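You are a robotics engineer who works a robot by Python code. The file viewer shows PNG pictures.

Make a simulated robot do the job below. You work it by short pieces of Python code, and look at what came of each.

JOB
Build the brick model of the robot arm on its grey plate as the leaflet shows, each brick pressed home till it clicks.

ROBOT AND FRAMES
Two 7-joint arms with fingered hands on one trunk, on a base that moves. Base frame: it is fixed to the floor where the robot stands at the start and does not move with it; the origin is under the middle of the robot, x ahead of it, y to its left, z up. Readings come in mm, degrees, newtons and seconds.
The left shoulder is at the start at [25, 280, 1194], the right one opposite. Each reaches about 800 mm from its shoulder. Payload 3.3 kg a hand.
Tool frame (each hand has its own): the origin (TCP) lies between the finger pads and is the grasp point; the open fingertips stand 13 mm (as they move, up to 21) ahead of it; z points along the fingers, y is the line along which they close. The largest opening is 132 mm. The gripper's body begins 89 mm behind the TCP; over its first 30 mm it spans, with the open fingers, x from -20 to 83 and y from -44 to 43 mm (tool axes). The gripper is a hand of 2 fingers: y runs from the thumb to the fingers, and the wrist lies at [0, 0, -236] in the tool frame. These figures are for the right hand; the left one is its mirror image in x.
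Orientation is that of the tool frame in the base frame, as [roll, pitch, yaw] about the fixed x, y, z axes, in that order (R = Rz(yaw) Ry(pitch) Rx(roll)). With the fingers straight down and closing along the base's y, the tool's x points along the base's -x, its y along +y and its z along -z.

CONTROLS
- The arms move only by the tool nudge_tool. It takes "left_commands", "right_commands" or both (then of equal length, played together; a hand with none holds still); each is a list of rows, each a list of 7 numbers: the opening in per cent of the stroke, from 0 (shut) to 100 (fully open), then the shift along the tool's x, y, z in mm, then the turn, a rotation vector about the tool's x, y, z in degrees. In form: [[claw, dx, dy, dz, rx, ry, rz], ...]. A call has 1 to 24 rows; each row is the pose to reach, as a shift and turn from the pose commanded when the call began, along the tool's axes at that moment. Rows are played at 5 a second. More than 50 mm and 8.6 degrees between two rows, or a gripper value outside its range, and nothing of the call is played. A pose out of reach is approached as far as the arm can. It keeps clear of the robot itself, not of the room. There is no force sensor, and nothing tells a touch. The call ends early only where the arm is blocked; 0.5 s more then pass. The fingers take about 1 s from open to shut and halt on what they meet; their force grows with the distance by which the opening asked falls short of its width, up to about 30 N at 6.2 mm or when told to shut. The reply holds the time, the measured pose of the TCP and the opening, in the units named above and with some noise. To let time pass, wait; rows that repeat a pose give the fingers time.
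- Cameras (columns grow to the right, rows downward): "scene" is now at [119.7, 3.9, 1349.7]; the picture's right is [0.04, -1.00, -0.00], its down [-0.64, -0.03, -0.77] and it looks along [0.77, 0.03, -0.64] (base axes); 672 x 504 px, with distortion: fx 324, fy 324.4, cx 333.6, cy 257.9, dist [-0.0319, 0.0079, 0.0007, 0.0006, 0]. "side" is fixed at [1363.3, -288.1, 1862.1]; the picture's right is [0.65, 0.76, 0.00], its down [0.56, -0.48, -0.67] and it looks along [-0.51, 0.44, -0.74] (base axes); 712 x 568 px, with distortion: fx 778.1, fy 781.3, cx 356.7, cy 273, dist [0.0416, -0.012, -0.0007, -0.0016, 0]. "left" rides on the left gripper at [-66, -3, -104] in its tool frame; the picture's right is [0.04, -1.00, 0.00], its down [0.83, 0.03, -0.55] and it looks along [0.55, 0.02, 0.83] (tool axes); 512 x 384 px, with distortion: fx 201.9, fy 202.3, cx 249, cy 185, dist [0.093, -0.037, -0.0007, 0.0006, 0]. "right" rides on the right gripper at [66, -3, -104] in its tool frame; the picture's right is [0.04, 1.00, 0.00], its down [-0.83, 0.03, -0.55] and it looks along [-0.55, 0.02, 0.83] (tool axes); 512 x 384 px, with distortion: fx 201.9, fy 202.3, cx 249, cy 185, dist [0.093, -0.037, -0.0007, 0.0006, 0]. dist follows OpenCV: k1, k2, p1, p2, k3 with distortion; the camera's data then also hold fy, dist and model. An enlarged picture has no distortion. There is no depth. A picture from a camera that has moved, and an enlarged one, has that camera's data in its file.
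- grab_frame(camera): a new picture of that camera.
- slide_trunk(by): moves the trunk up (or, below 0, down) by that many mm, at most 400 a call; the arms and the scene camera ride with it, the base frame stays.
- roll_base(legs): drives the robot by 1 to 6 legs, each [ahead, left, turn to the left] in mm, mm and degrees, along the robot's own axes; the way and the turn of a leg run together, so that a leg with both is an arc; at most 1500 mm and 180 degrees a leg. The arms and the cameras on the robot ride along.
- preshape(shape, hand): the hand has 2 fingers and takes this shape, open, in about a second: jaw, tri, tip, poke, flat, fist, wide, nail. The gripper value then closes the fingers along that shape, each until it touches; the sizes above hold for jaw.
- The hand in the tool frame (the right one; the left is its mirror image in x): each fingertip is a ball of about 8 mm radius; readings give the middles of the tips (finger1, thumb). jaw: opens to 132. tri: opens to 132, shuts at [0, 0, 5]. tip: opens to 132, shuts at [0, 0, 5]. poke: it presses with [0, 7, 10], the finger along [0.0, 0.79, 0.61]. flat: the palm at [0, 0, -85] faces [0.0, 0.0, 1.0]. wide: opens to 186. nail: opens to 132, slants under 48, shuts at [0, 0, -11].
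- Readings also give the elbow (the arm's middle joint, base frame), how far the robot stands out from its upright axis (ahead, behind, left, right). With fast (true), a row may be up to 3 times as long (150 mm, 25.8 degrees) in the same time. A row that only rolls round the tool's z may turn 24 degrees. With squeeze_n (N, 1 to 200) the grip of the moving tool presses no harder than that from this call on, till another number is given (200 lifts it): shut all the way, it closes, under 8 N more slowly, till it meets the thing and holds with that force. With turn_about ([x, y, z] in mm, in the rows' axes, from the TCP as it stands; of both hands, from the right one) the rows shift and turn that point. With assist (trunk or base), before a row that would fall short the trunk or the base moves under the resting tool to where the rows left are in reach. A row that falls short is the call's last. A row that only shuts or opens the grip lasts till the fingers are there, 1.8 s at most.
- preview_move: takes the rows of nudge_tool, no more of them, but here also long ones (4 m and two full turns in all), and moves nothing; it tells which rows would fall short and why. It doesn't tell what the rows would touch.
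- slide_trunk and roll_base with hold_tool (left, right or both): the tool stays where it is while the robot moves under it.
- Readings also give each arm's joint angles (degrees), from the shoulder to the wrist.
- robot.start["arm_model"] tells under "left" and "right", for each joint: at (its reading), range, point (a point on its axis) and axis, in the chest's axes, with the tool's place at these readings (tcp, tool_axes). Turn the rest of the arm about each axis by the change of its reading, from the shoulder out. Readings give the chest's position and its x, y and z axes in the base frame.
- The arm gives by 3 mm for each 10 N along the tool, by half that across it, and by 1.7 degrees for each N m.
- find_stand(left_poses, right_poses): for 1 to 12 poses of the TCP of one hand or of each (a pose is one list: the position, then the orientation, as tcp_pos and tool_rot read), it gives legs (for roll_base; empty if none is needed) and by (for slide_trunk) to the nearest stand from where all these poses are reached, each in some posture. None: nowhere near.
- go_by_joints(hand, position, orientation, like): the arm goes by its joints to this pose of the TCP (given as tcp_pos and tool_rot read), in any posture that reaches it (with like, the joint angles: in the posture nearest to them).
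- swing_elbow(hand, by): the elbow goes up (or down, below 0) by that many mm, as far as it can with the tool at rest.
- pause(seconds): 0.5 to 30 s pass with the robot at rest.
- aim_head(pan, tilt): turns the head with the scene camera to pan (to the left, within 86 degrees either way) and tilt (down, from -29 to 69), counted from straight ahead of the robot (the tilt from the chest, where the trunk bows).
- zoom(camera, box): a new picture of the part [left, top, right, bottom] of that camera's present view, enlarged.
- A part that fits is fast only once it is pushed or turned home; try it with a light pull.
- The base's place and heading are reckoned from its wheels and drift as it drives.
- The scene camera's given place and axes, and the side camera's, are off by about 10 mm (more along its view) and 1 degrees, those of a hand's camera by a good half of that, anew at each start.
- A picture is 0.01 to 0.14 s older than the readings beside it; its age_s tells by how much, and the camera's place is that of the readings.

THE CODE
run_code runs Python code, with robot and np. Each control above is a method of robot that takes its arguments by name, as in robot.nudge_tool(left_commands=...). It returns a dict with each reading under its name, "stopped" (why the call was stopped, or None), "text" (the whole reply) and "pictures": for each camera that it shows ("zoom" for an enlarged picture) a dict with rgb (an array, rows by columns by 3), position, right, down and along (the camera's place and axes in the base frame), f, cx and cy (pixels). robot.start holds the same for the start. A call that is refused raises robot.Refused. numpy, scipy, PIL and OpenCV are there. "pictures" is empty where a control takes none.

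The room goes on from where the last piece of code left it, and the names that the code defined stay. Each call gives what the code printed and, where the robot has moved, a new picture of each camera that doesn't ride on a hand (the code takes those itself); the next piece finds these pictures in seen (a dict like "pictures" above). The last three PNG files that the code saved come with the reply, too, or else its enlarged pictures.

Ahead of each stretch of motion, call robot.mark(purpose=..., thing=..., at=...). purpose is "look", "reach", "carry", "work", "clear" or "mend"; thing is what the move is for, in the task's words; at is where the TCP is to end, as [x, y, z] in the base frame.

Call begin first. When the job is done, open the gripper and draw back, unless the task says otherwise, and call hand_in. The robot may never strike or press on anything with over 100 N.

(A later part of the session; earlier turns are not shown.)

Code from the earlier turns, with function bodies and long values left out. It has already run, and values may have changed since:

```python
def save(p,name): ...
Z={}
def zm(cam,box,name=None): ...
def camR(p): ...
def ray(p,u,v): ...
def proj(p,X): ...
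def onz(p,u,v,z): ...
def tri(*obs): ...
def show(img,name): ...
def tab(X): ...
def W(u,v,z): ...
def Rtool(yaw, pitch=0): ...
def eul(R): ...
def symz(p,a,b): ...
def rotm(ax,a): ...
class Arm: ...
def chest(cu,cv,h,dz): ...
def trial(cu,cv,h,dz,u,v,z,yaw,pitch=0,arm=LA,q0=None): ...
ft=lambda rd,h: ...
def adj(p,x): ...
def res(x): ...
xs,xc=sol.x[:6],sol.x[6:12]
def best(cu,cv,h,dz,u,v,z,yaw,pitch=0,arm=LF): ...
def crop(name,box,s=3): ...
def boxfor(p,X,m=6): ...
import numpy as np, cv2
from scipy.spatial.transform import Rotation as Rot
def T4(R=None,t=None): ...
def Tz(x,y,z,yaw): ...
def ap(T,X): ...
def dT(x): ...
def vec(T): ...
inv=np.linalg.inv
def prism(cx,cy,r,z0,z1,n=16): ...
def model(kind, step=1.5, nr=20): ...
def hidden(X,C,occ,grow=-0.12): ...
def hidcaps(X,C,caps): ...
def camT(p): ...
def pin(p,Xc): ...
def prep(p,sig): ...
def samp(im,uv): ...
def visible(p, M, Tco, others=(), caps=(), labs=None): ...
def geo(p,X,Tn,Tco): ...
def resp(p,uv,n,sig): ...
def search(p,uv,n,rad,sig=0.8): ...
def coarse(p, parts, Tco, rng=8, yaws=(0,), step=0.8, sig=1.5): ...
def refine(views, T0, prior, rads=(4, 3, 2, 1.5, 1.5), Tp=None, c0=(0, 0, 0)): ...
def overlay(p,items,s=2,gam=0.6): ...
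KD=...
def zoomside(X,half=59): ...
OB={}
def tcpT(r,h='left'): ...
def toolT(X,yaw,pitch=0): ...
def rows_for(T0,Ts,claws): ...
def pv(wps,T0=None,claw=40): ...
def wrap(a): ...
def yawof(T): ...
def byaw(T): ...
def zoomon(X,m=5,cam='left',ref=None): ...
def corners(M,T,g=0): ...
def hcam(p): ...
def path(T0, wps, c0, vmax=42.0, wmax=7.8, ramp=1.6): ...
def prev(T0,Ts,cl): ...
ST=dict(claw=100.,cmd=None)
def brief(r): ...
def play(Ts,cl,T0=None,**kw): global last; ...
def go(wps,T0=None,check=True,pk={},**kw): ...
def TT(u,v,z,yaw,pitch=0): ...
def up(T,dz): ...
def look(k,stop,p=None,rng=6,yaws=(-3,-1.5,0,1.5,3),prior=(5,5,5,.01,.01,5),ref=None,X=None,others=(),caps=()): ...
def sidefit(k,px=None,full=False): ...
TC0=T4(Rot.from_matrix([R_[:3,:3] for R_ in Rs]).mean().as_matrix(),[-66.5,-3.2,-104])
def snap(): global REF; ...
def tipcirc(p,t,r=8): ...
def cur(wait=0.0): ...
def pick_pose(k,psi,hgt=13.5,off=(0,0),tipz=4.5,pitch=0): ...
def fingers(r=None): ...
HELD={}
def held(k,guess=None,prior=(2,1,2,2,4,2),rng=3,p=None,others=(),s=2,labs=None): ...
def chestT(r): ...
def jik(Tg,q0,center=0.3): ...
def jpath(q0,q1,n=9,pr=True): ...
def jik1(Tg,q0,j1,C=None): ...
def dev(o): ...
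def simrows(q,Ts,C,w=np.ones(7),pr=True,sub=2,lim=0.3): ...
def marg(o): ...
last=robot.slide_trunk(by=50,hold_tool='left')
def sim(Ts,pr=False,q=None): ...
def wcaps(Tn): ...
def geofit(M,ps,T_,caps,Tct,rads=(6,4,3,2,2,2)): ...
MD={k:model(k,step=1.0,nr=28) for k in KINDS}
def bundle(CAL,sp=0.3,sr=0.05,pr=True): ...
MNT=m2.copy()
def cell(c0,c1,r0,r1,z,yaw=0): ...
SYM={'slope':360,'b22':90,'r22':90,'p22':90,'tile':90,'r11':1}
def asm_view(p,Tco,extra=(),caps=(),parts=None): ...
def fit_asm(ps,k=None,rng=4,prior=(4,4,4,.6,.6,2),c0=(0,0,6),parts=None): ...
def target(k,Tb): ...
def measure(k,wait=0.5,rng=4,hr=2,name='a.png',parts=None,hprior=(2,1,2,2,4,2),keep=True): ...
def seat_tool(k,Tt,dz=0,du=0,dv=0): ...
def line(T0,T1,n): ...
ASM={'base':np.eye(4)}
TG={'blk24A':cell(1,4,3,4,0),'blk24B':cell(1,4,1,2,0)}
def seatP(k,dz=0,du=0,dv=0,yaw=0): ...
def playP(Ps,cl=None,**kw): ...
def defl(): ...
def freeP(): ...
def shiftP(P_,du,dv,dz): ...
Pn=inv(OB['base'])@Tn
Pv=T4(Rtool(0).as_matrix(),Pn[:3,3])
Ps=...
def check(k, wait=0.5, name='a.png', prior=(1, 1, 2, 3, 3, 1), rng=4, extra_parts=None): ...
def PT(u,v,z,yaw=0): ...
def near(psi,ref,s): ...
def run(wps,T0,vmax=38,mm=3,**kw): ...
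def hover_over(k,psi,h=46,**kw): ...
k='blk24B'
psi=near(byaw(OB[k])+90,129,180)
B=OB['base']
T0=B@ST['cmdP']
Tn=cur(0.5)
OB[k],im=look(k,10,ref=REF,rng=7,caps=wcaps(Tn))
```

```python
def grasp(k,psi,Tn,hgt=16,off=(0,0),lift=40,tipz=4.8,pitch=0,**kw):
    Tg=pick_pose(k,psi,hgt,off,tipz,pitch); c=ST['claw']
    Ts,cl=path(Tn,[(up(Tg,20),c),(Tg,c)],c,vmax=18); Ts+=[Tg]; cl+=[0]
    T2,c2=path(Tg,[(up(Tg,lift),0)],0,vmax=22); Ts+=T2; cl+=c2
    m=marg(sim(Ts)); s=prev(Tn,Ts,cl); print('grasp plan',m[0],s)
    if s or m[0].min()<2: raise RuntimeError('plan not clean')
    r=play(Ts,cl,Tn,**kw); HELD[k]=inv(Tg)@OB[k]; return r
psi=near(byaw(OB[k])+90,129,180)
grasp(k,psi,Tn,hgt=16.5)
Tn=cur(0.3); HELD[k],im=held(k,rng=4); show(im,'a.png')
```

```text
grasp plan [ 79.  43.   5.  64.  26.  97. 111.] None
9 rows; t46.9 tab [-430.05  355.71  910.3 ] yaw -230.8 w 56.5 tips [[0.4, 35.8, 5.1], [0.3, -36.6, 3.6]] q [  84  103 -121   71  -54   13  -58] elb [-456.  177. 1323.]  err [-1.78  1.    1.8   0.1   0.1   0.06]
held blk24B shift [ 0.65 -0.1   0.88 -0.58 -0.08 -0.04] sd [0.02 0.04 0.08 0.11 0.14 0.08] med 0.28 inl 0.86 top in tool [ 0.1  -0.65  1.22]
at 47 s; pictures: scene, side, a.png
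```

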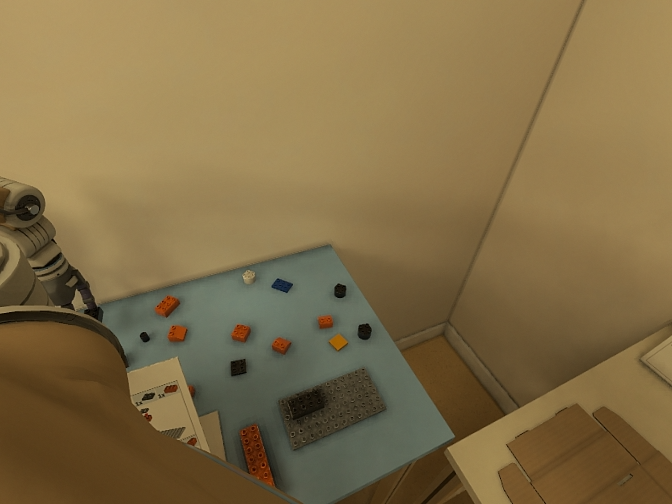

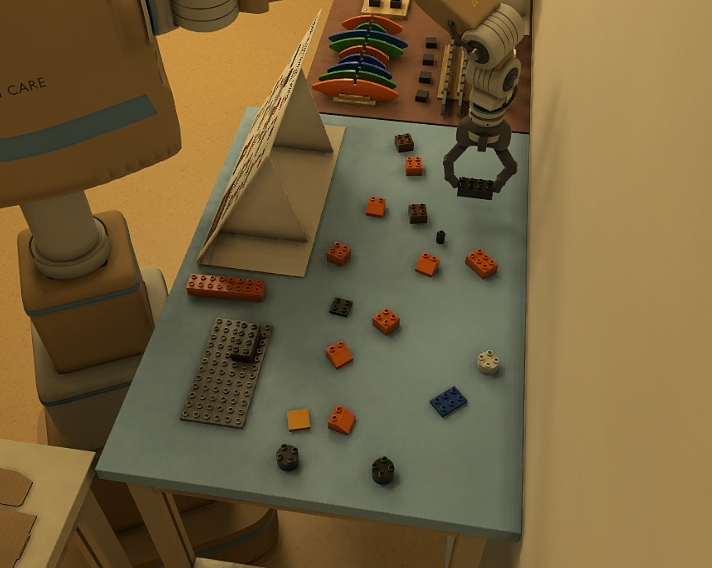

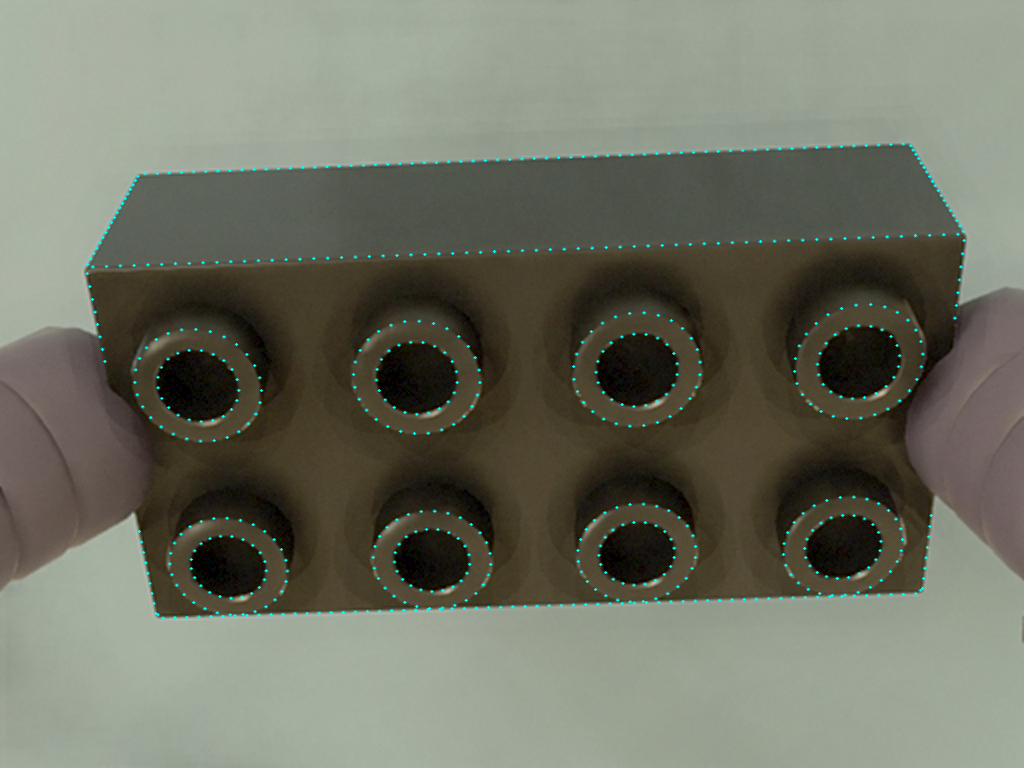

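```python
def seatW(k,psi,dz=0,du=0,dv=0):
    # tool pose in the base frame with the held brick over its seat, tool yaw near psi
    B=Tz(*OB['base'][:3,3],byaw(OB['base'])); Tb=toolT([0,0,0],psi)@HELD[k]; s=SYM.get(KD[k],180); T=B@TG[k]
    T=T@Tz(0,0,0,round(wrap(byaw(Tb)-byaw(T))/s)*s); T[:3,3]+=B[:3,:3]@[du,dv,dz]; return T@inv(HELD[k])
OB['base']=Tz(*W(1.5,3.6,850.5),-49.6)
robot.mark(purpose="carry",thing="black 2x4 brick",at=[float(x) for x in seatW(k,40)[:3,3]])
r=run([(TT(-340,325,944,112),0),(TT(-135,190,945,72),0),(seatW(k,40,58,-3,22),0),(seatW(k,40,30,0,-4),0)],Tn)
Tn,Tt,err=measure(k,rng=6)
```

```text
plan 18 rows, margins [ 85.  42.  29.  16.   5.  92. 112.] res 0.1 elbow 1262.0 end [  77.   27. -108.  124.  -77.  -23.  -22.] None
18 rows; t51.7 tab [-46.4  -16.98 908.9 ] yaw 40.5 w 56.1 tips [[0.4, 35.8, 5.1], [0.3, -36.6, 3.6]] q [  82   26 -115  125  -70  -22  -21] elb [ -91.  162. 1288.]  err [ 0.78 -0.8  -1.59  0.38  0.18 -0.06]
held blk24B shift [ 0.02 -0.2  -0.2   0.1  -0.01  0.08] sd [0.02 0.04 0.08 0.11 0.15 0.08] med 0.28 inl 0.79 top in tool [ 0.3  -0.67  1.41]
asm shift [ 0.05  0.05  0.67 -0.2   0.17 -0.11] sd [0.02 0.02 0.06 0.06 0.05 0.02] med 0.28 inl 0.81 n 2355
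>> blk24B off seat (u,v,z,ru,rv,rz): [ 1.68 -4.33 31.53  0.04 -0.51  0.44]
at 52 s; pictures: scene, side, a.png
```

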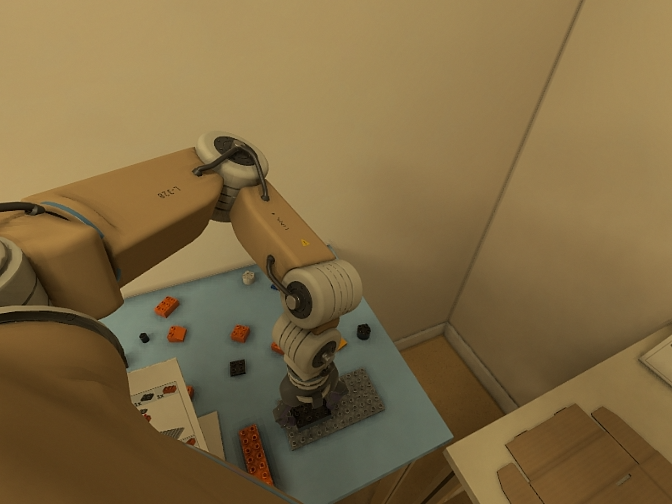

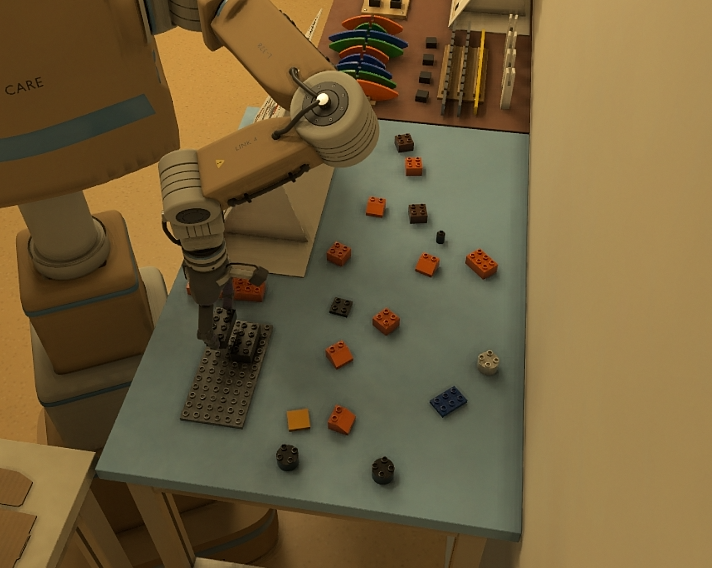

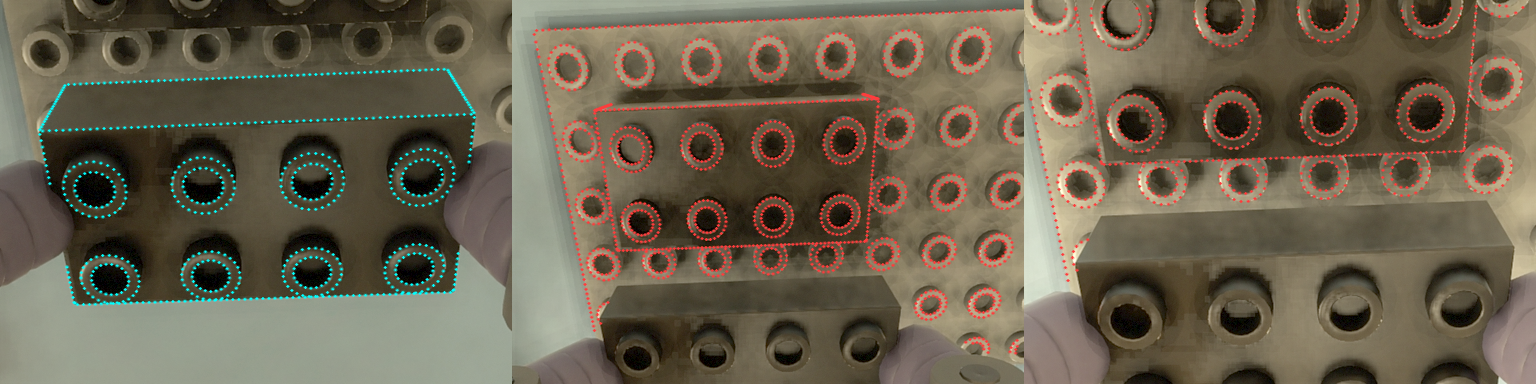

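```python
def held(k,guess=None,prior=(2,1,2,2,4,2),rng=3,p=None,s=2,labs=None):
    M=MD[KD[k]]; Tn=camT(REF)@inv(TC0); Th=HELD[k] if guess is None else guess
    if p is None: p=zoomon(corners(M,Tn@Th,2),ref=REF,m=3)
    Tct=inv(TC0@dT(MNT)); caps=[(ap(Tct,A),ap(Tct,B),r_) for A,B,r_ in fingers()]; Tco=Tct@Th
    oth=[(MD[KD[o]],Tct@inv(Tn)@OB['base']@ASM[o]) for o in ASM if o not in('base',k) and ASM[o][2,3]+MD[KD[o]]['h']>TG[k][2,3]+3] if k in TG else []
    i=visible(p,M,Tco,oth,caps,labs)
    if rng: Tco,b=coarse(p,[(M['pts'][i],M['tan'][i])],Tco,rng=rng,yaws=(-3,-1.5,0,1.5,3),step=0.4)
    for rads in ((6,4,3),(3,2,1.5,1.5)):
        i=visible(p,M,Tco,oth,caps,labs)
        T1,inf=refine([(p,Tct,M['pts'][i],M['tan'][i])],inv(Tct)@Tco,prior,rads=rads,Tp=Th,c0=(0,0,M['h'])); Tco=Tct@T1
    print('held',k,'shift',inf['x'],'sd',inf['sd'],'med %.2f inl %.2f'%(inf['med'],inf['inl']),'top in tool',ap(T1,[0,0,M['h']])); ST['inl']=inf['inl']
    return T1,overlay(p,[(ap(Tct@T1,M['pts'][i]),(0,255,255))],s=s)
freeP()
playP([seatP(k,26,0.8,-3),seatP(k,17,0,-2.2),seatP(k,9,0,-1),seatP(k,6,0,-0.5)])
Tn,Tt,err=measure(k); defl()
```

```text
4 rows; t52.9 tab [-48.05 -13.21 884.3 ] yaw 40.1 w 56.1 tips [[0.4, 35.8, 5.1], [0.3, -36.6, 3.6]] q [  79   26 -116  120  -68  -25  -26] elb [ -99.  161. 1270.]  err [ 0.87  0.96 -0.11 -0.05 -0.22  0.14]
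held blk24B shift [ 0.    0.21  0.3   0.23  0.04 -0.07] sd [0.02 0.06 0.1  0.15 0.17 0.1 ] med 0.22 inl 0.77 top in tool [ 0.09 -0.67  1.11]
asm shift [ 0.43 -0.15 -0.47 -0.11 -0.04 -0.22] sd [0.02 0.02 0.05 0.05 0.04 0.02] med 0.24 inl 0.84 n 2056
>> blk24B off seat (u,v,z,ru,rv,rz): [-0.33 -0.03  7.19  0.42  0.06 -0.03]
   tool minus command (u,v,z): [-0.32  0.12  0.89] rot [0.19 0.02 0.04] plate [  2.06   3.18 850.51] -49.93
at 53 s; pictures: scene, side, a.png
```

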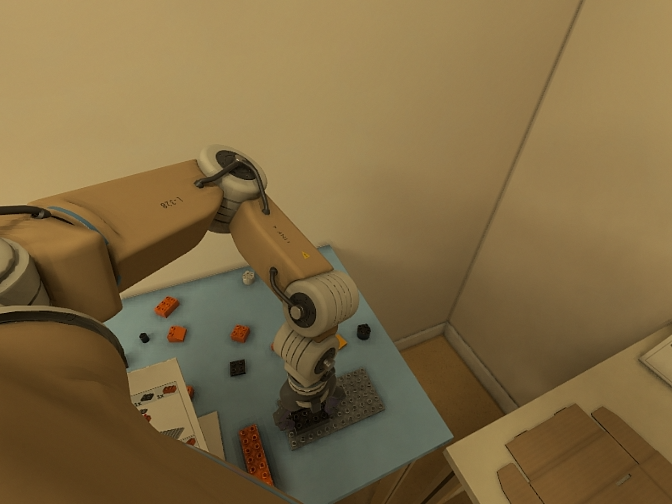

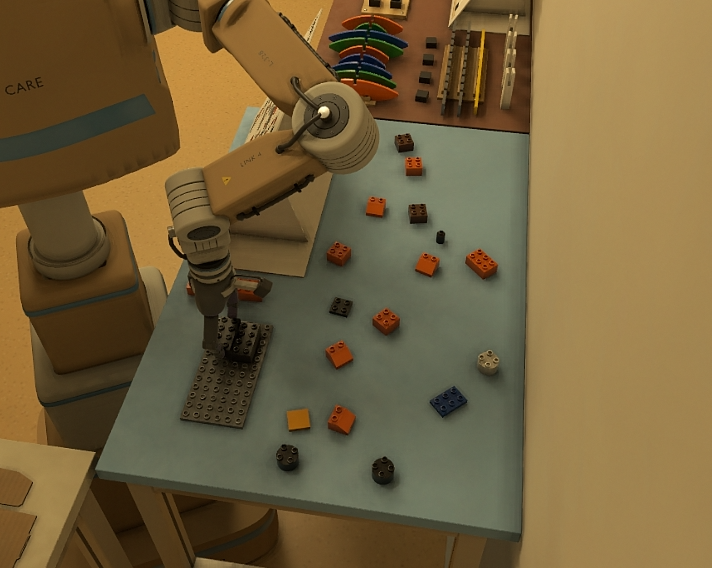

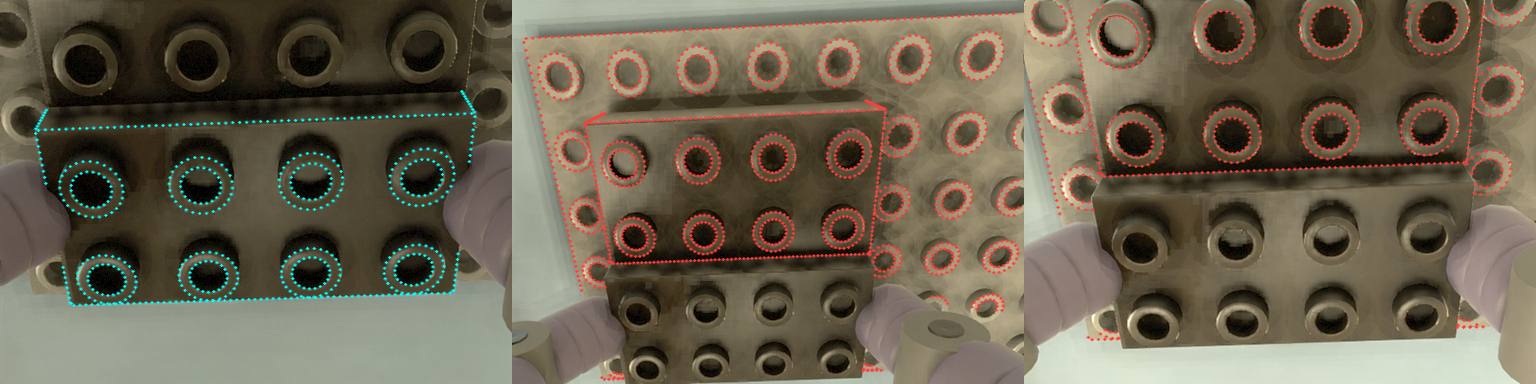

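```python
def press(k,depth,comp=(-0.07,0.25),du=0,dv=0,start=(5,3),n=None,**kw):
    freeP(); zs=list(start)+list(np.linspace(2.8,-depth,(n or int(np.ceil((depth+2.8)/3.5)))+1)[1:])
    robot.mark(purpose="work",thing=NAME[KD[k]] if k not in NAME else NAME[k],at=[float(x) for x in (OB['base']@seatP(k))[:3,3]])
    Ps=[seatP(k,z,du+comp[0]*max(0,min(2.8-z,depth))*0.85,dv+comp[1]*max(0,min(2.8-z,depth))*0.85) for z in zs]
    return playP(Ps,**kw)
NAME={'b24':'black 2x4 brick','slope':'orange slope brick','b22':'orange 2x2 brick','brownA':'brown 2x2 brick','brownB':'brown 2x2 brick','b23':'orange 2x3 brick','b28':'orange 2x8 brick','r22':'black round brick','white':'white round brick','p22':'black 2x2 plate','p23':'blue 2x3 plate','tile':'yellow tile','r11':'small black round brick'}
press(k,11)
Tn,Tt,err=measure(k,hr=3); defl()
```

```text
6 rows; t54.4 tab [-46.45 -12.73 874.1 ] yaw 40.0 w 57.0 tips [[-0.2, 36.4, 3.6], [-0.2, -35.8, 3.6]] q [  77   27 -117  118  -66  -25  -30] elb [-103.  164. 1263.]  err [ 2.83 -0.9  -7.7  -0.13 -0.17  0.09]
held blk24B shift [-0.93 -0.08  2.28 -0.06 -0.03 -0.04] sd [0.02 0.07 0.11 0.16 0.17 0.11] med 0.24 inl 0.75 top in tool [ 0.16  0.26 -1.17]
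asm shift [-0.43  2.03  0.46  0.16 -0.02 -0.07] sd [0.02 0.02 0.04 0.04 0.04 0.02] med 0.24 inl 0.83 n 2213
>> blk24B off seat (u,v,z,ru,rv,rz): [-0.01 -0.29 -0.28 -0.23  0.01 -0.03]
   tool minus command (u,v,z): [ 1.57 -2.47  8.44] rot [-0.17  0.04  0.01] plate [  1.67   5.17 851.02] -50.00
at 54 s; pictures: scene, side, a.png
```

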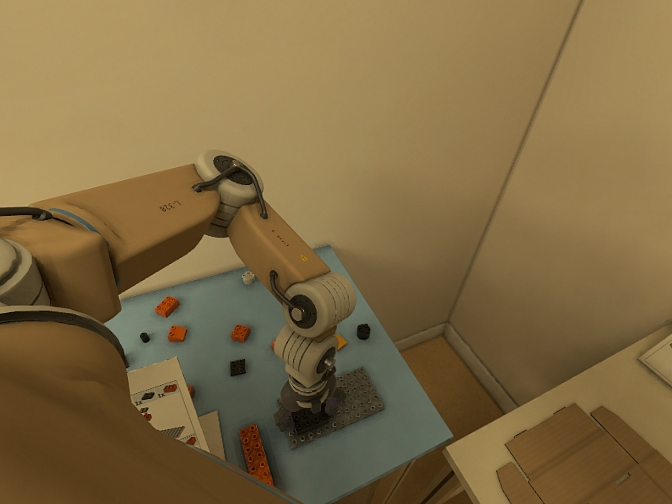

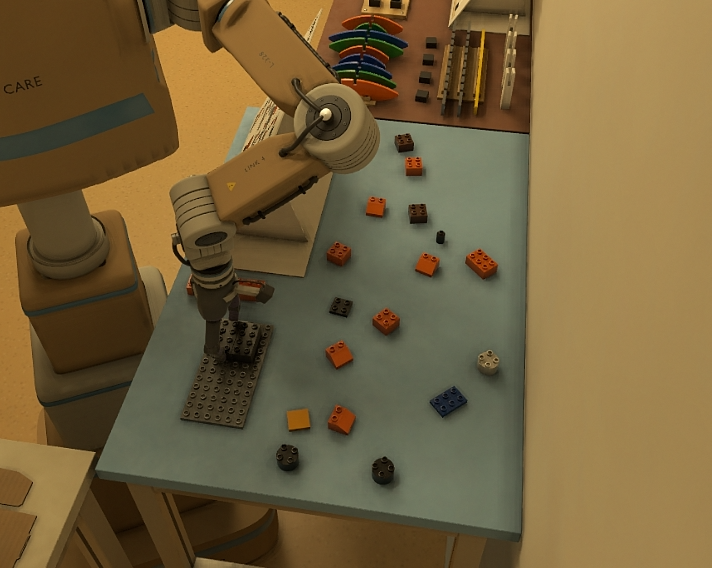

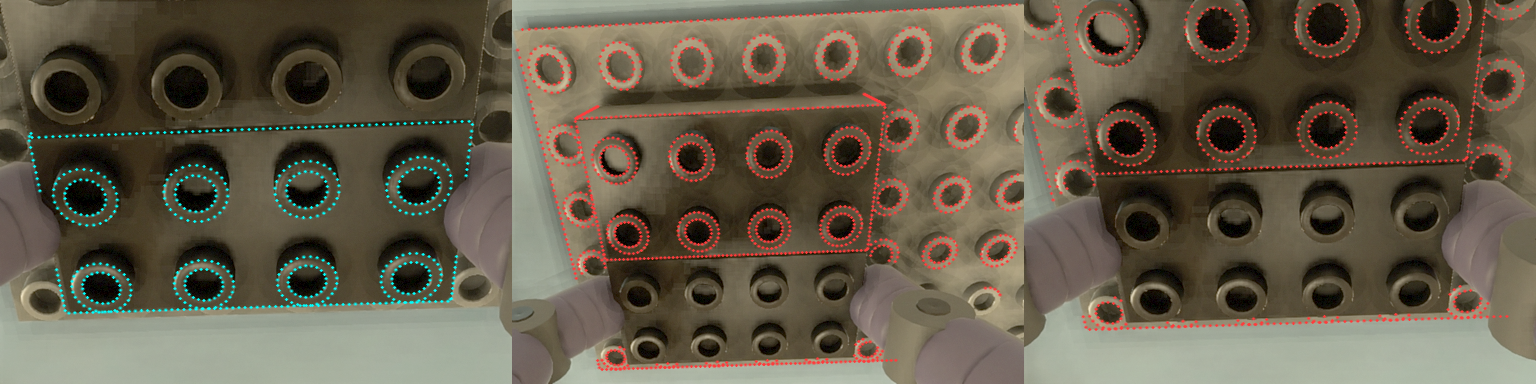

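```python
def release(k,opn,rise=30,then=(),**kw):
    # unload, open, draw straight up, then flow on through the given way points
    B=OB['base']; Pn=inv(B)@camT(REF)@inv(TC0); Pc=ST['cmdP']; Pu=Pn.copy(); Pu[:3,3]+=[0,0,0.8]
    Pm=Pu.copy(); Pm[:3,3]=(Pc[:3,3]+Pu[:3,3])/2
    robot.mark(purpose="clear",thing=NAME.get(k,NAME[KD[k]]),at=[float(x) for x in up(B@Pu,rise)[:3,3]])
    Ts=[B@Pm,B@Pu,B@Pu]; cl=[ST['claw'],ST['claw'],opn]
    T2,c2=path(B@Pu,[(up(B@Pu,rise),opn)]+list(then),opn,vmax=30)
    Ts+=T2; cl+=c2; m=marg(sim(Ts)); s=prev(B@Pc,Ts,cl); print('release plan',m[0],s)
    if s: raise RuntimeError('short')
    ASM[k]=TG[k]; r=play(Ts,cl,B@Pc,**kw); ST['cmdP']=inv(B)@Ts[-1]; return r
def platecheck():
    p=zm('side',[160,300,300,440]); Tcw=inv(camT(p)@dT(xs)); M=MD['base']; T0=Tz(698.9,-2.7,849,-49.5)
    X=[];Tn_=[]; Tco=Tcw@T0; i=visible(p,M,Tco,[(MD[KD[o]],Tco@ASM[o]) for o in ASM if o!='base'],labs=[0,1,2])
    Tco,b=coarse(p,[(M['pts'][i],M['tan'][i])],Tco,rng=6,yaws=(-2,-1,0,1,2),step=0.6)
    T1,inf=refine([(p,Tcw,M['pts'][i],M['tan'][i])],inv(Tcw)@Tco,[5,5,.01,.01,.01,3]); print('plate by side camera',tab(T1[:3,3]),'%.2f'%byaw(T1),'inl %.2f'%inf['inl']); return p
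p=Z['splate']; Tcw=inv(camT(p)@dT(xs)); M=MD['base']; T0=Tz(698.9,-2.7,849,-49.5); i=visible(p,M,Tcw@T0,labs=[0,1,2])
T1,inf=refine([(p,Tcw,M['pts'][i],M['tan'][i])],T0,[5,5,.01,.01,.01,3]); print('plate at start',tab(T1[:3,3]),byaw(T1),inf['inl'])
release(k,58,then=[(TT(-52,25,930,45),50)])
k='slopeA'; psi=near(byaw(OB[k]),126,180); print(psi,tab(OB[k][:3,3]))
robot.mark(purpose="reach",thing=NAME['slope'],at=[float(x) for x in pick_pose(k,psi)[:3,3]])
r=run([(TT(-135,195,946,78),42),(TT(-280,235,946,108),38),(hover_over(k,psi,hgt=16.5,off=(-2,0)),38)],ST['cmd'])
Tn=cur(0.5); print('pose err',vec(inv(ST['cmd'])@Tn))
OB[k],im=look(k,11,ref=REF,rng=8,caps=wcaps(Tn)); p=platecheck(); show(np.hstack([im,REF['rgb']]),'a.png')
```

```text
plate at start [ -0.66  -0.65 849.  ] -49.45732497026337 0.8696551724137931
release plan [ 84.  50.  30.  17.  14.  90. 140.] None
8 rows; t57.3 tab [-53.52  23.46 929.6 ] yaw 45.2 w 65.7 tips [[0.3, 41.1, 5.5], [-0.5, -41.8, 5.3]] q [  87   36 -114  128  -70  -18  -24] elb [-132.  193. 1307.]  err [ 1.42  1.63  0.4  -0.2   0.2  -0.2 ]
126.0311562226374 [-391.43  180.07  849.  ]
plan 15 rows, margins [ 74.  17.  25.  17.  11.  98. 127.] res 0.1 elbow 1309.0 end [  93.  130. -122.  121.  -65.  -16.  -45.] None
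15 rows; t60.7 tab [-394.95  177.86  915.  ] yaw -233.8 w 49.8 tips [[0.5, 33.4, 4.6], [-0.4, -34.0, 4.9]] q [  89  128 -122  122  -61  -16  -44] elb [-539.   82. 1322.]  err [-1.34  2.47  1.   -0.4  -0.3  -0.17]
pose err [-1.17  2.09 -1.02 -0.37 -0.26 -0.11]
slopeA at [-392.85  177.27  851.35] yaw -53.56 moved [-3.05 -0.74  2.35] med 0.33 inl 0.58
plate by side camera [ -0.66   0.56 849.  ] -49.97 inl 0.89
at 61 s; pictures: scene, side, a.png
```

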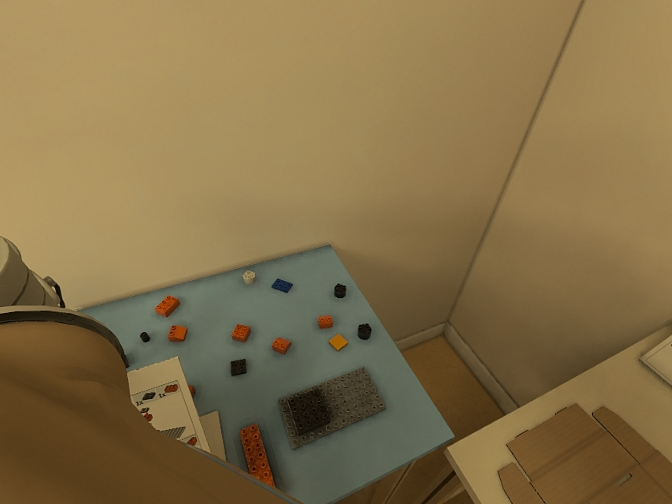

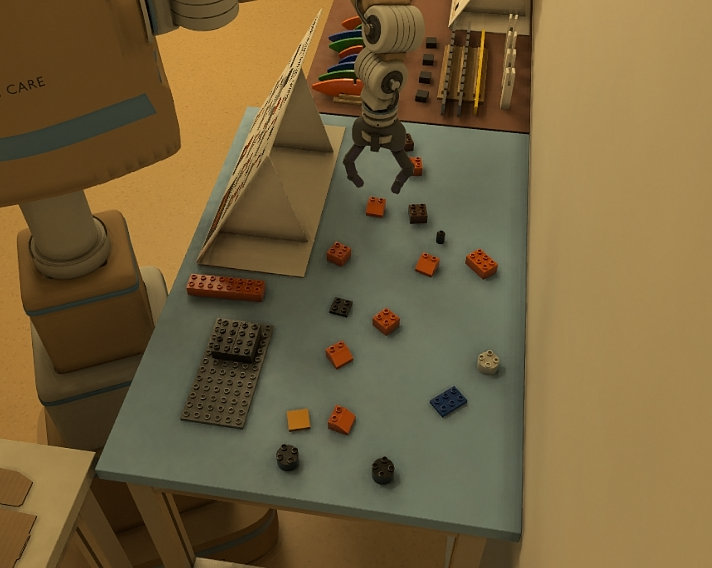

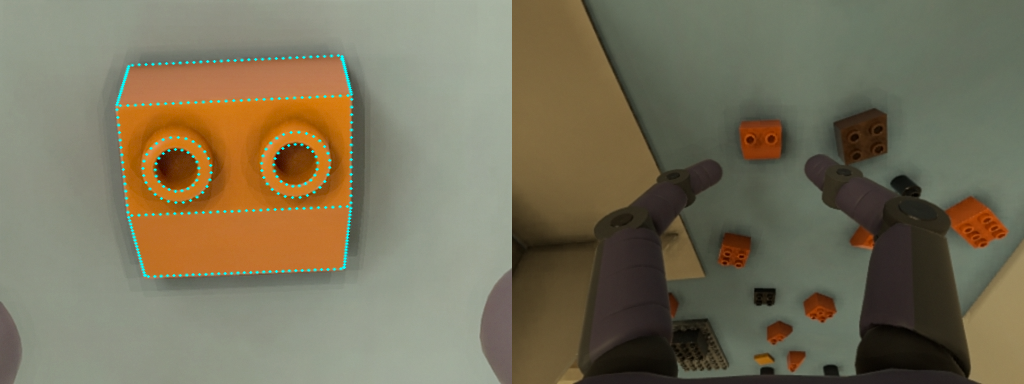

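```python
psi=near(byaw(OB[k]),126,180)
grasp(k,psi,Tn,hgt=16.5,off=(-2,0),tipz=4.5)
Tn=cur(0.3); HELD[k],im=held(k,rng=4,s=1); show(im,'b.png')
TG['slopeA']=cell(3,4,2,3,1,0); TG['slopeB']=cell(1,2,2,3,1,180)
OB['base']=Tz(*W(1.5,4.8,850.7),-50.0)
assert ST['inl']>0.5 and last['left_grip_width']>20
robot.mark(purpose="carry",thing=NAME['slope'],at=[float(x) for x in seatW(k,130)[:3,3]])
r=run([(TT(-300,225,944,127),0),(TT(-140,185,946,129),0),(seatW(k,130,42,-5,25),0),(seatW(k,130,13),0)],Tn)
Tn,Tt,err=measure(k,rng=6)
```

```text
grasp plan [ 74.  19.  12.  23.  23.  96. 124.] None
10 rows; t65.1 tab [-395.7   175.61  911.3 ] yaw -233.3 w 27.7 tips [[-0.4, 23.7, 4.9], [0.6, -18.5, 3.7]] q [  89  129 -124  122  -59  -17  -44] elb [-540.   79. 1324.]  err [-0.72  1.87  1.05  0.4  -0.1  -0.26]
held slopeA shift [-0.76 -1.8   2.    1.52 -1.   -0.08] sd [0.08 0.03 0.15 0.16 0.09 0.13] med 0.33 inl 0.74 top in tool [ 1.24  1.8  -0.2 ]
plan 15 rows, margins [ 77.  21.  25.  21.  13.  98. 115.] res 0.1 elbow 1285.0 end [  82.   31. -112.  118.  -69.  -17.   57.] None
15 rows; t68.9 tab [-32.65   4.94 908.5 ] yaw -230.4 w 28.0 tips [[0.5, 22.0, 4.5], [0.6, -18.5, 3.7]] q [  82   31 -112  121  -69  -18   58] elb [-116.  178. 1288.]  err [-0.91  1.99 -0.16  0.12  0.29  0.47]
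held slopeA shift [-0.21  0.28  0.58 -0.25 -0.1   0.03] sd [0.07 0.03 0.14 0.15 0.1  0.13] med 0.34 inl 0.78 top in tool [ 1.02  1.53 -0.78]
asm shift [-0.3  -0.36  0.74 -0.27  0.03  0.04] sd [0.02 0.02 0.06 0.06 0.05 0.03] med 0.31 inl 0.78 n 2271
>> slopeA off seat (u,v,z,ru,rv,rz): [-0.11 -0.75 14.35  0.04 -0.4  -0.3 ]
at 69 s; pictures: scene, side, b.png, a.png
```

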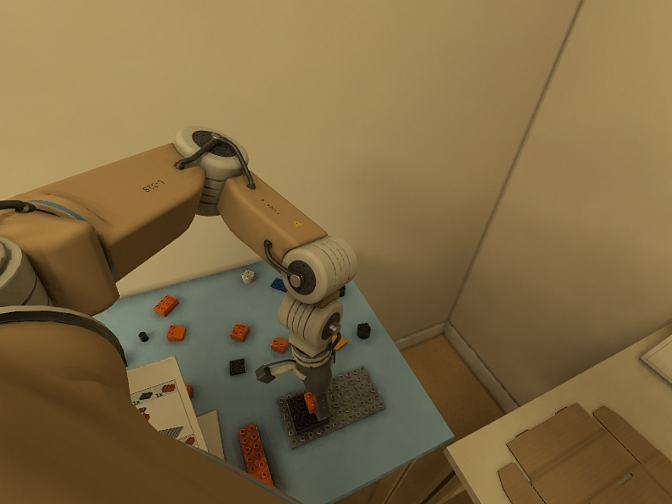

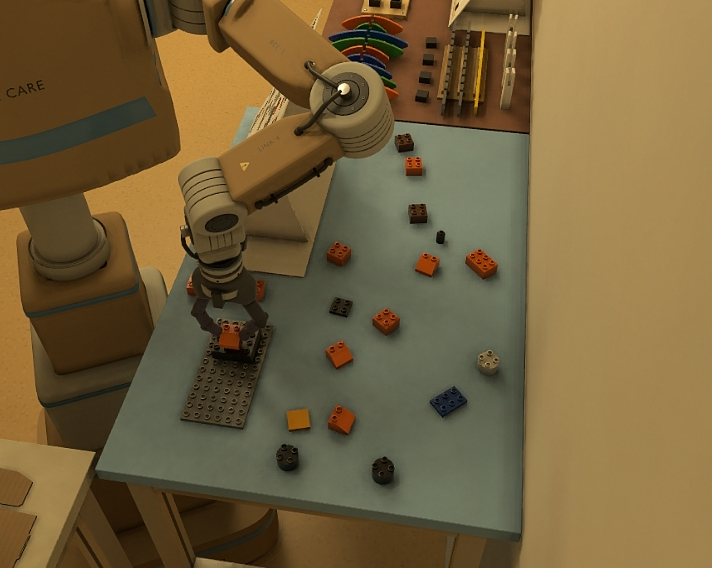

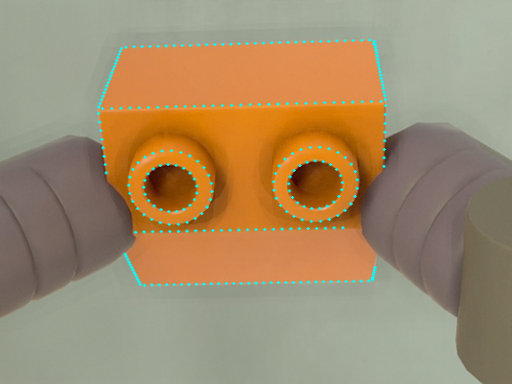

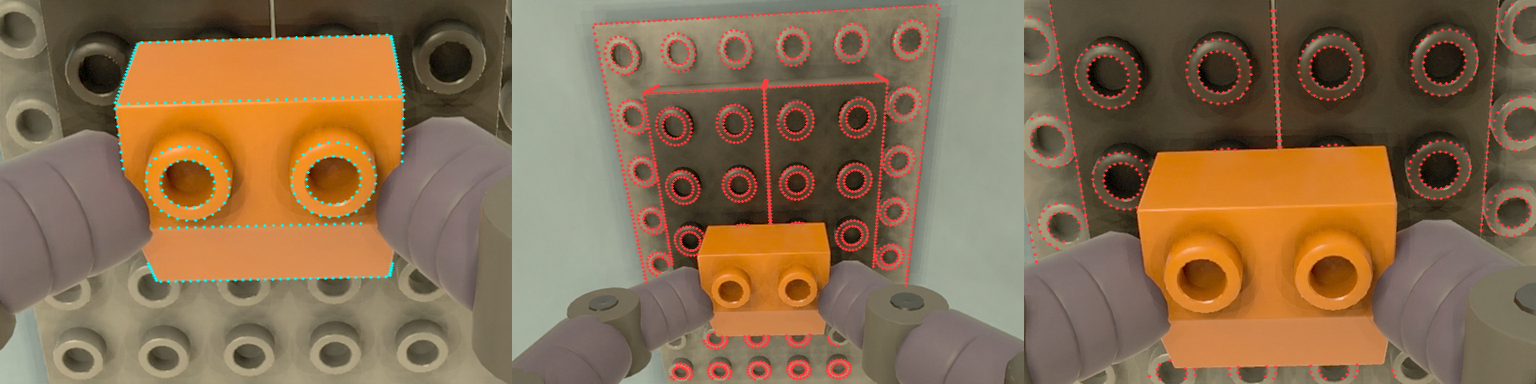

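```python
def camdir():
    P_=inv(OB['base'])@camT(REF)@inv(TC0); d=-P_[:2,0]; return d/np.linalg.norm(d)
def approach(k,dz=5.8,du=0,dv=0,via=None,**kw):
    freeP(); b=-0.2*camdir(); z0=(ST['cmdP']@HELD[k])[2,3]-TG[k][2,3]
    Ps=[seatP(k,*v) for v in via] if via else [seatP(k,(z0+dz)/2,b[0]+du,b[1]+dv)]
    playP(Ps+[seatP(k,dz,b[0]+du,b[1]+dv)]); Tn,Tt,err=measure(k,**kw); defl(); return err
def ok(err,tol=0.7): 
    b=-0.2*camdir(); return np.linalg.norm(err[:2]-b)<tol and abs(err[5])<0.8 and np.abs(err[3:5]).max()<1.2 and ST['inl']>0.55
def home(k,depth,comp=(-0.05,0.18),**kw):
    b=-0.2*camdir(); press(k,depth,comp,b[0],b[1],start=(4.8,3)); Tn,Tt,err=measure(k,hr=3,**kw); defl(); return err
err=approach(k,name='b.png')
if ok(err): err=home(k,8.5)
```

```text
2 rows; t69.6 tab [-33.93   7.75 901.7 ] yaw -229.7 w 28.0 tips [[0.5, 22.0, 4.5], [0.6, -18.5, 3.7]] q [  81   31 -112  118  -69  -17   56] elb [-117.  179. 1280.]  err [-2.33 -1.32 -0.45 -0.27 -0.37 -0.23]
held slopeA shift [ 0.13 -0.03 -0.1   0.08  0.02 -0.09] sd [0.08 0.03 0.14 0.15 0.11 0.13] med 0.29 inl 0.74 top in tool [ 1.15  1.56 -0.69]
asm shift [-0.35  0.03 -2.11  0.06 -0.13 -0.01] sd [0.02 0.02 0.05 0.06 0.04 0.02] med 0.30 inl 0.80 n 2315
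>> slopeA off seat (u,v,z,ru,rv,rz): [-0.38  1.39  6.62 -0.22  0.45  0.1 ]
   tool minus command (u,v,z): [-0.57  1.49  0.91] rot [-0.3   0.42  0.19] plate [  0.89   4.38 849.39] -49.98
at 70 s; pictures: scene, side, b.png
```

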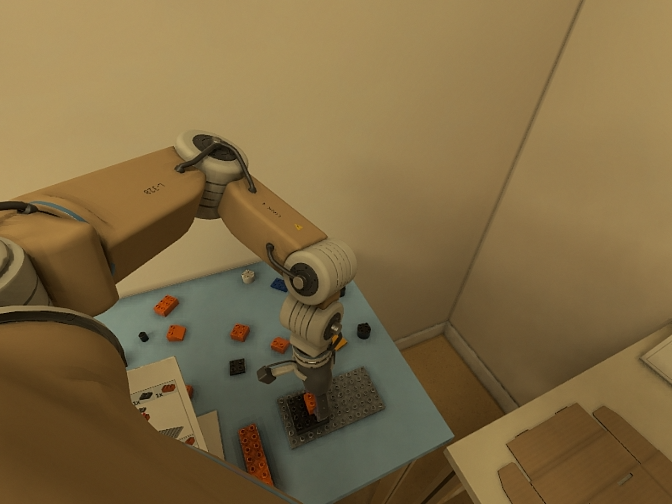

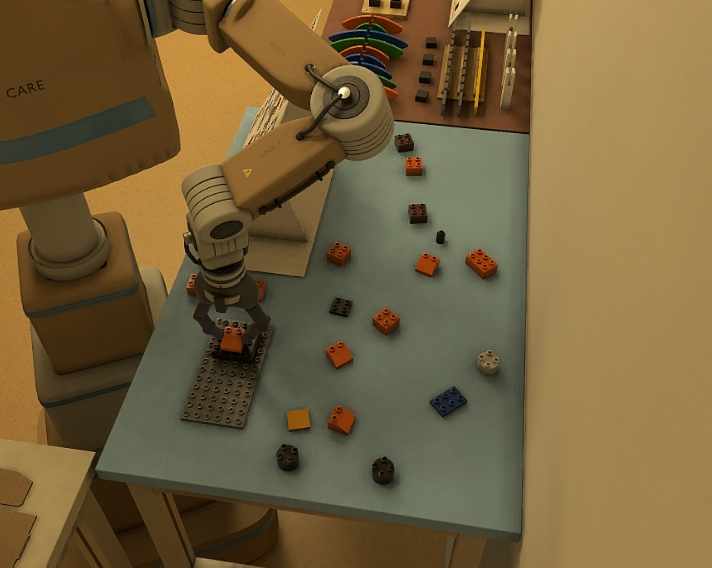

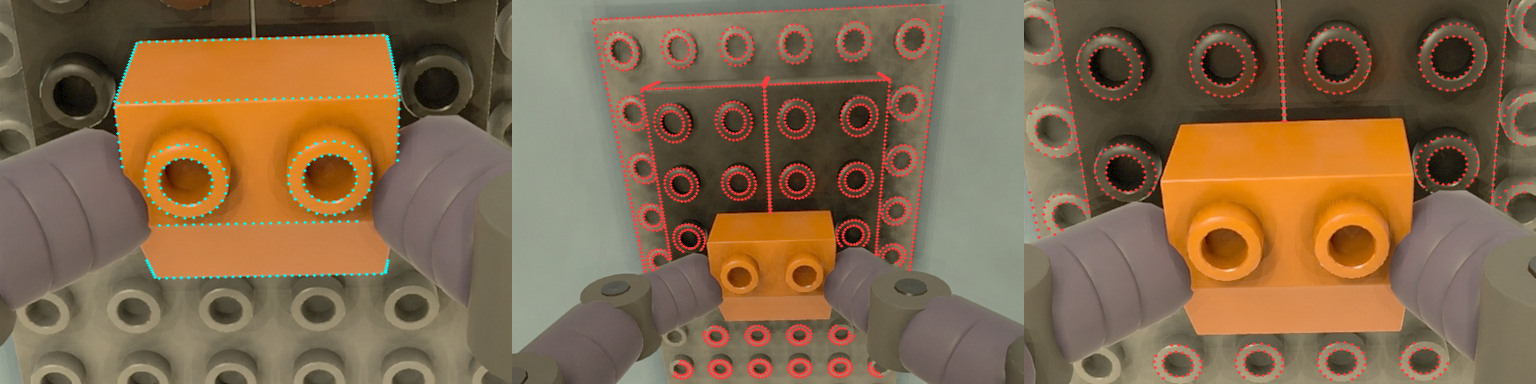

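```python
for i in range(2):
    last=robot.pause(seconds=0.7); print(last['clock'],last['left_joint angles'],last['chest position'],last['chest axes'][0])
    Tn,Tt,err=measure(k,0,name=None); defl()
```

```text
70.3 [81.4, 31.1, -112.4, 118.4, -68.6, -17.2, 56.4] [357.3, -79.0, 1331.9] [0.9324, -0.3613, -0.0074]
held slopeA shift [ 0.01 -0.02 -0.02  0.03 -0.   -0.  ] sd [0.08 0.03 0.14 0.15 0.11 0.13] med 0.31 inl 0.73 top in tool [ 1.16  1.58 -0.67]
asm shift [ 0.04 -0.05  0.57 -0.01  0.03  0.01] sd [0.02 0.02 0.05 0.06 0.05 0.02] med 0.30 inl 0.82 n 2251
>> slopeA off seat (u,v,z,ru,rv,rz): [-0.28  1.27  6.19 -0.19  0.36  0.07]
   tool minus command (u,v,z): [-0.51  1.37  0.5 ] rot [-0.3   0.34  0.16] plate [  0.92   4.34 849.95] -49.97
71.0 [81.4, 31.1, -112.4, 118.4, -68.6, -17.2, 56.4] [357.3, -79.0, 1331.9] [0.9324, -0.3613, -0.0074]
held slopeA shift [ 0.01  0.47 -0.   -0.74 -0.03  0.01] sd [0.08 0.03 0.14 0.14 0.11 0.12] med 0.30 inl 0.77 top in tool [ 1.17  1.11 -0.68]
asm shift [ 0.02  0.02 -0.01 -0.03  0.01  0.  ] sd [0.02 0.02 0.05 0.06 0.05 0.02] med 0.30 inl 0.81 n 2258
>> slopeA off seat (u,v,z,ru,rv,rz): [-0.28  1.46  6.2  -0.91  0.32  0.09]
   tool minus command (u,v,z): [-0.53  1.34  0.51] rot [-0.27  0.33  0.17] plate [  0.93   4.35 849.93] -49.97
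at 71 s; pictures: scene, side, 325_zoom.png, 326_zoom.png, 327_zoom.png
```

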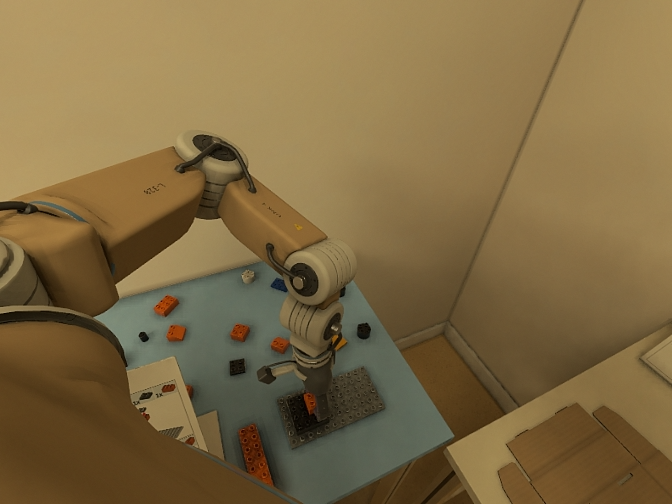

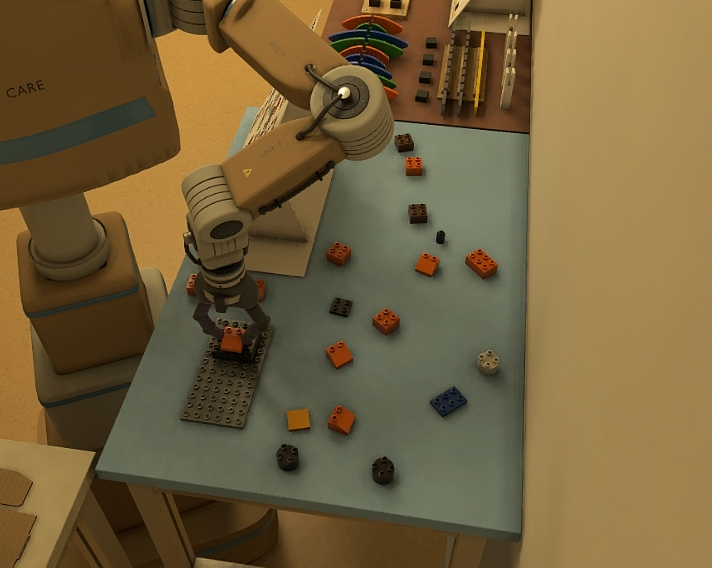

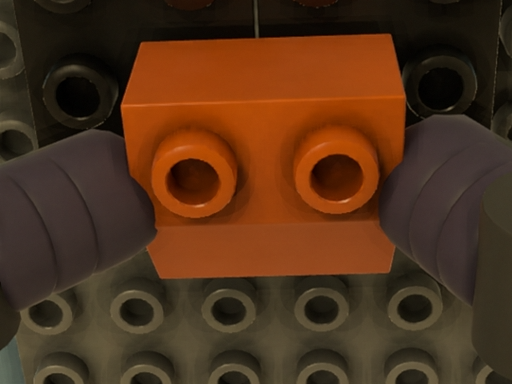

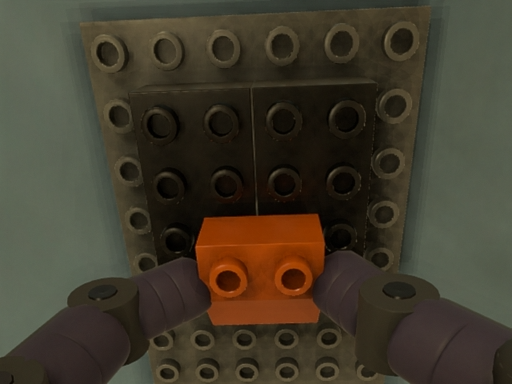

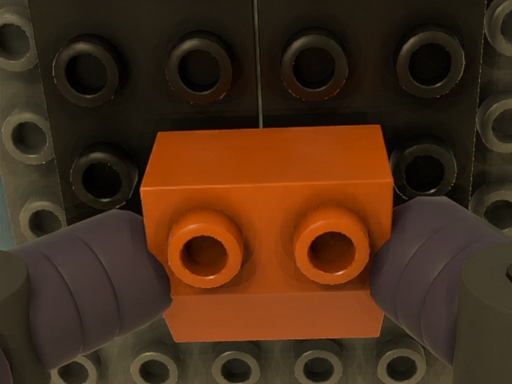

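```python
def cur(wait=0.0):
    global last
    if wait>=0.5: last=robot.pause(seconds=0.5)
    return snap()
def seatP(k,dz=0,du=0,dv=0,yaw=0,rot=None):
    Tn=camT(REF)@inv(TC0); Pn=inv(OB['base'])@Tn; Tt=inv(OB['base'])@target(k,Tn@HELD[k]); T=Tt@Tz(0,0,0,yaw); T[:3,3]+=[du,dv,dz]
    Bn=Pn@HELD[k]; e=np.degrees(Rot.from_matrix(T[:3,:3]@Bn[:3,:3].T).as_rotvec())
    if rot is None:
        e[:2]=np.where(np.abs(e[:2])>0.6,e[:2]-0.25*np.sign(e[:2]),0); e[2]=e[2] if abs(e[2])>0.2 else 0
    else: e=e*rot
    T[:3,:3]=Rot.from_rotvec(np.radians(e)).as_matrix()@Bn[:3,:3]
    return T@inv(HELD[k])
def nudge(k,dz=5.3,**kw):
    freeP(); b=-0.2*camdir(); playP([seatP(k,dz,b[0],b[1])]); Tn,Tt,err=measure(k,**kw); defl(); return err
def ok(err,tol=0.45): 
    b=-0.2*camdir(); return np.linalg.norm(err[:2]-b)<tol and abs(err[5])<0.7 and np.abs(err[3:5]).max()<1.2 and ST['inl']>0.55
err=nudge(k,name='b.png')
if ok(err): err=home(k,8.5,wait=0)
```

```text
1 rows; t71.6 tab [-32.81   4.29 899.7 ] yaw -229.7 w 27.7 tips [[0.4, 22.2, 3.9], [-0.1, -19.3, 4.0]] q [  81   30 -113  118  -69  -18   58] elb [-114.  175. 1282.]  err [-0.81  1.77 -0.32  0.13 -0.24 -0.05]
held slopeA shift [ 0.01  0.03 -0.02 -0.06 -0.05 -0.  ] sd [0.08 0.03 0.14 0.15 0.11 0.12] med 0.31 inl 0.75 top in tool [ 1.18  1.09 -0.66]
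asm shift [ 0.91  0.46  0.85  0.04  0.03 -0.11] sd [0.02 0.02 0.05 0.06 0.05 0.02] med 0.30 inl 0.80 n 2236
>> slopeA off seat (u,v,z,ru,rv,rz): [-0.02  0.38  4.61 -0.1   0.42  0.09]
   tool minus command (u,v,z): [-0.19  0.3  -0.66] rot [0.22 0.16 0.01] plate [  1.83   4.76 850.77] -50.08
6 rows; t73.5 tab [-33.64   5.93 893.2 ] yaw -229.9 w 28.9 tips [[0.4, 22.2, 3.9], [0.2, -18.7, 3.5]] q [  80   30 -113  117  -69  -18   56] elb [-109.  173. 1276.]  err [-2.43  1.86 -6.71 -0.03  0.04  0.05]
held slopeA shift [-0.22 -0.08  1.59  0.07 -1.34  0.07] sd [0.07 0.03 0.13 0.14 0.11 0.11] med 0.25 inl 0.79 top in tool [ 0.93  1.18 -2.24]
asm shift [ 0.2  -0.23  0.69  0.09 -0.08  0.09] sd [0.02 0.02 0.05 0.06 0.05 0.02] med 0.31 inl 0.81 n 2196
>> slopeA off seat (u,v,z,ru,rv,rz): [ 0.45 -0.    0.25 -0.01 -0.98  0.03]
   tool minus command (u,v,z): [ 0.36 -1.26  7.16] rot [ 0.02 -0.06 -0.13] plate [  2.06   4.62 851.5 ] -49.99
at 74 s; pictures: scene, side, b.png, a.png
```

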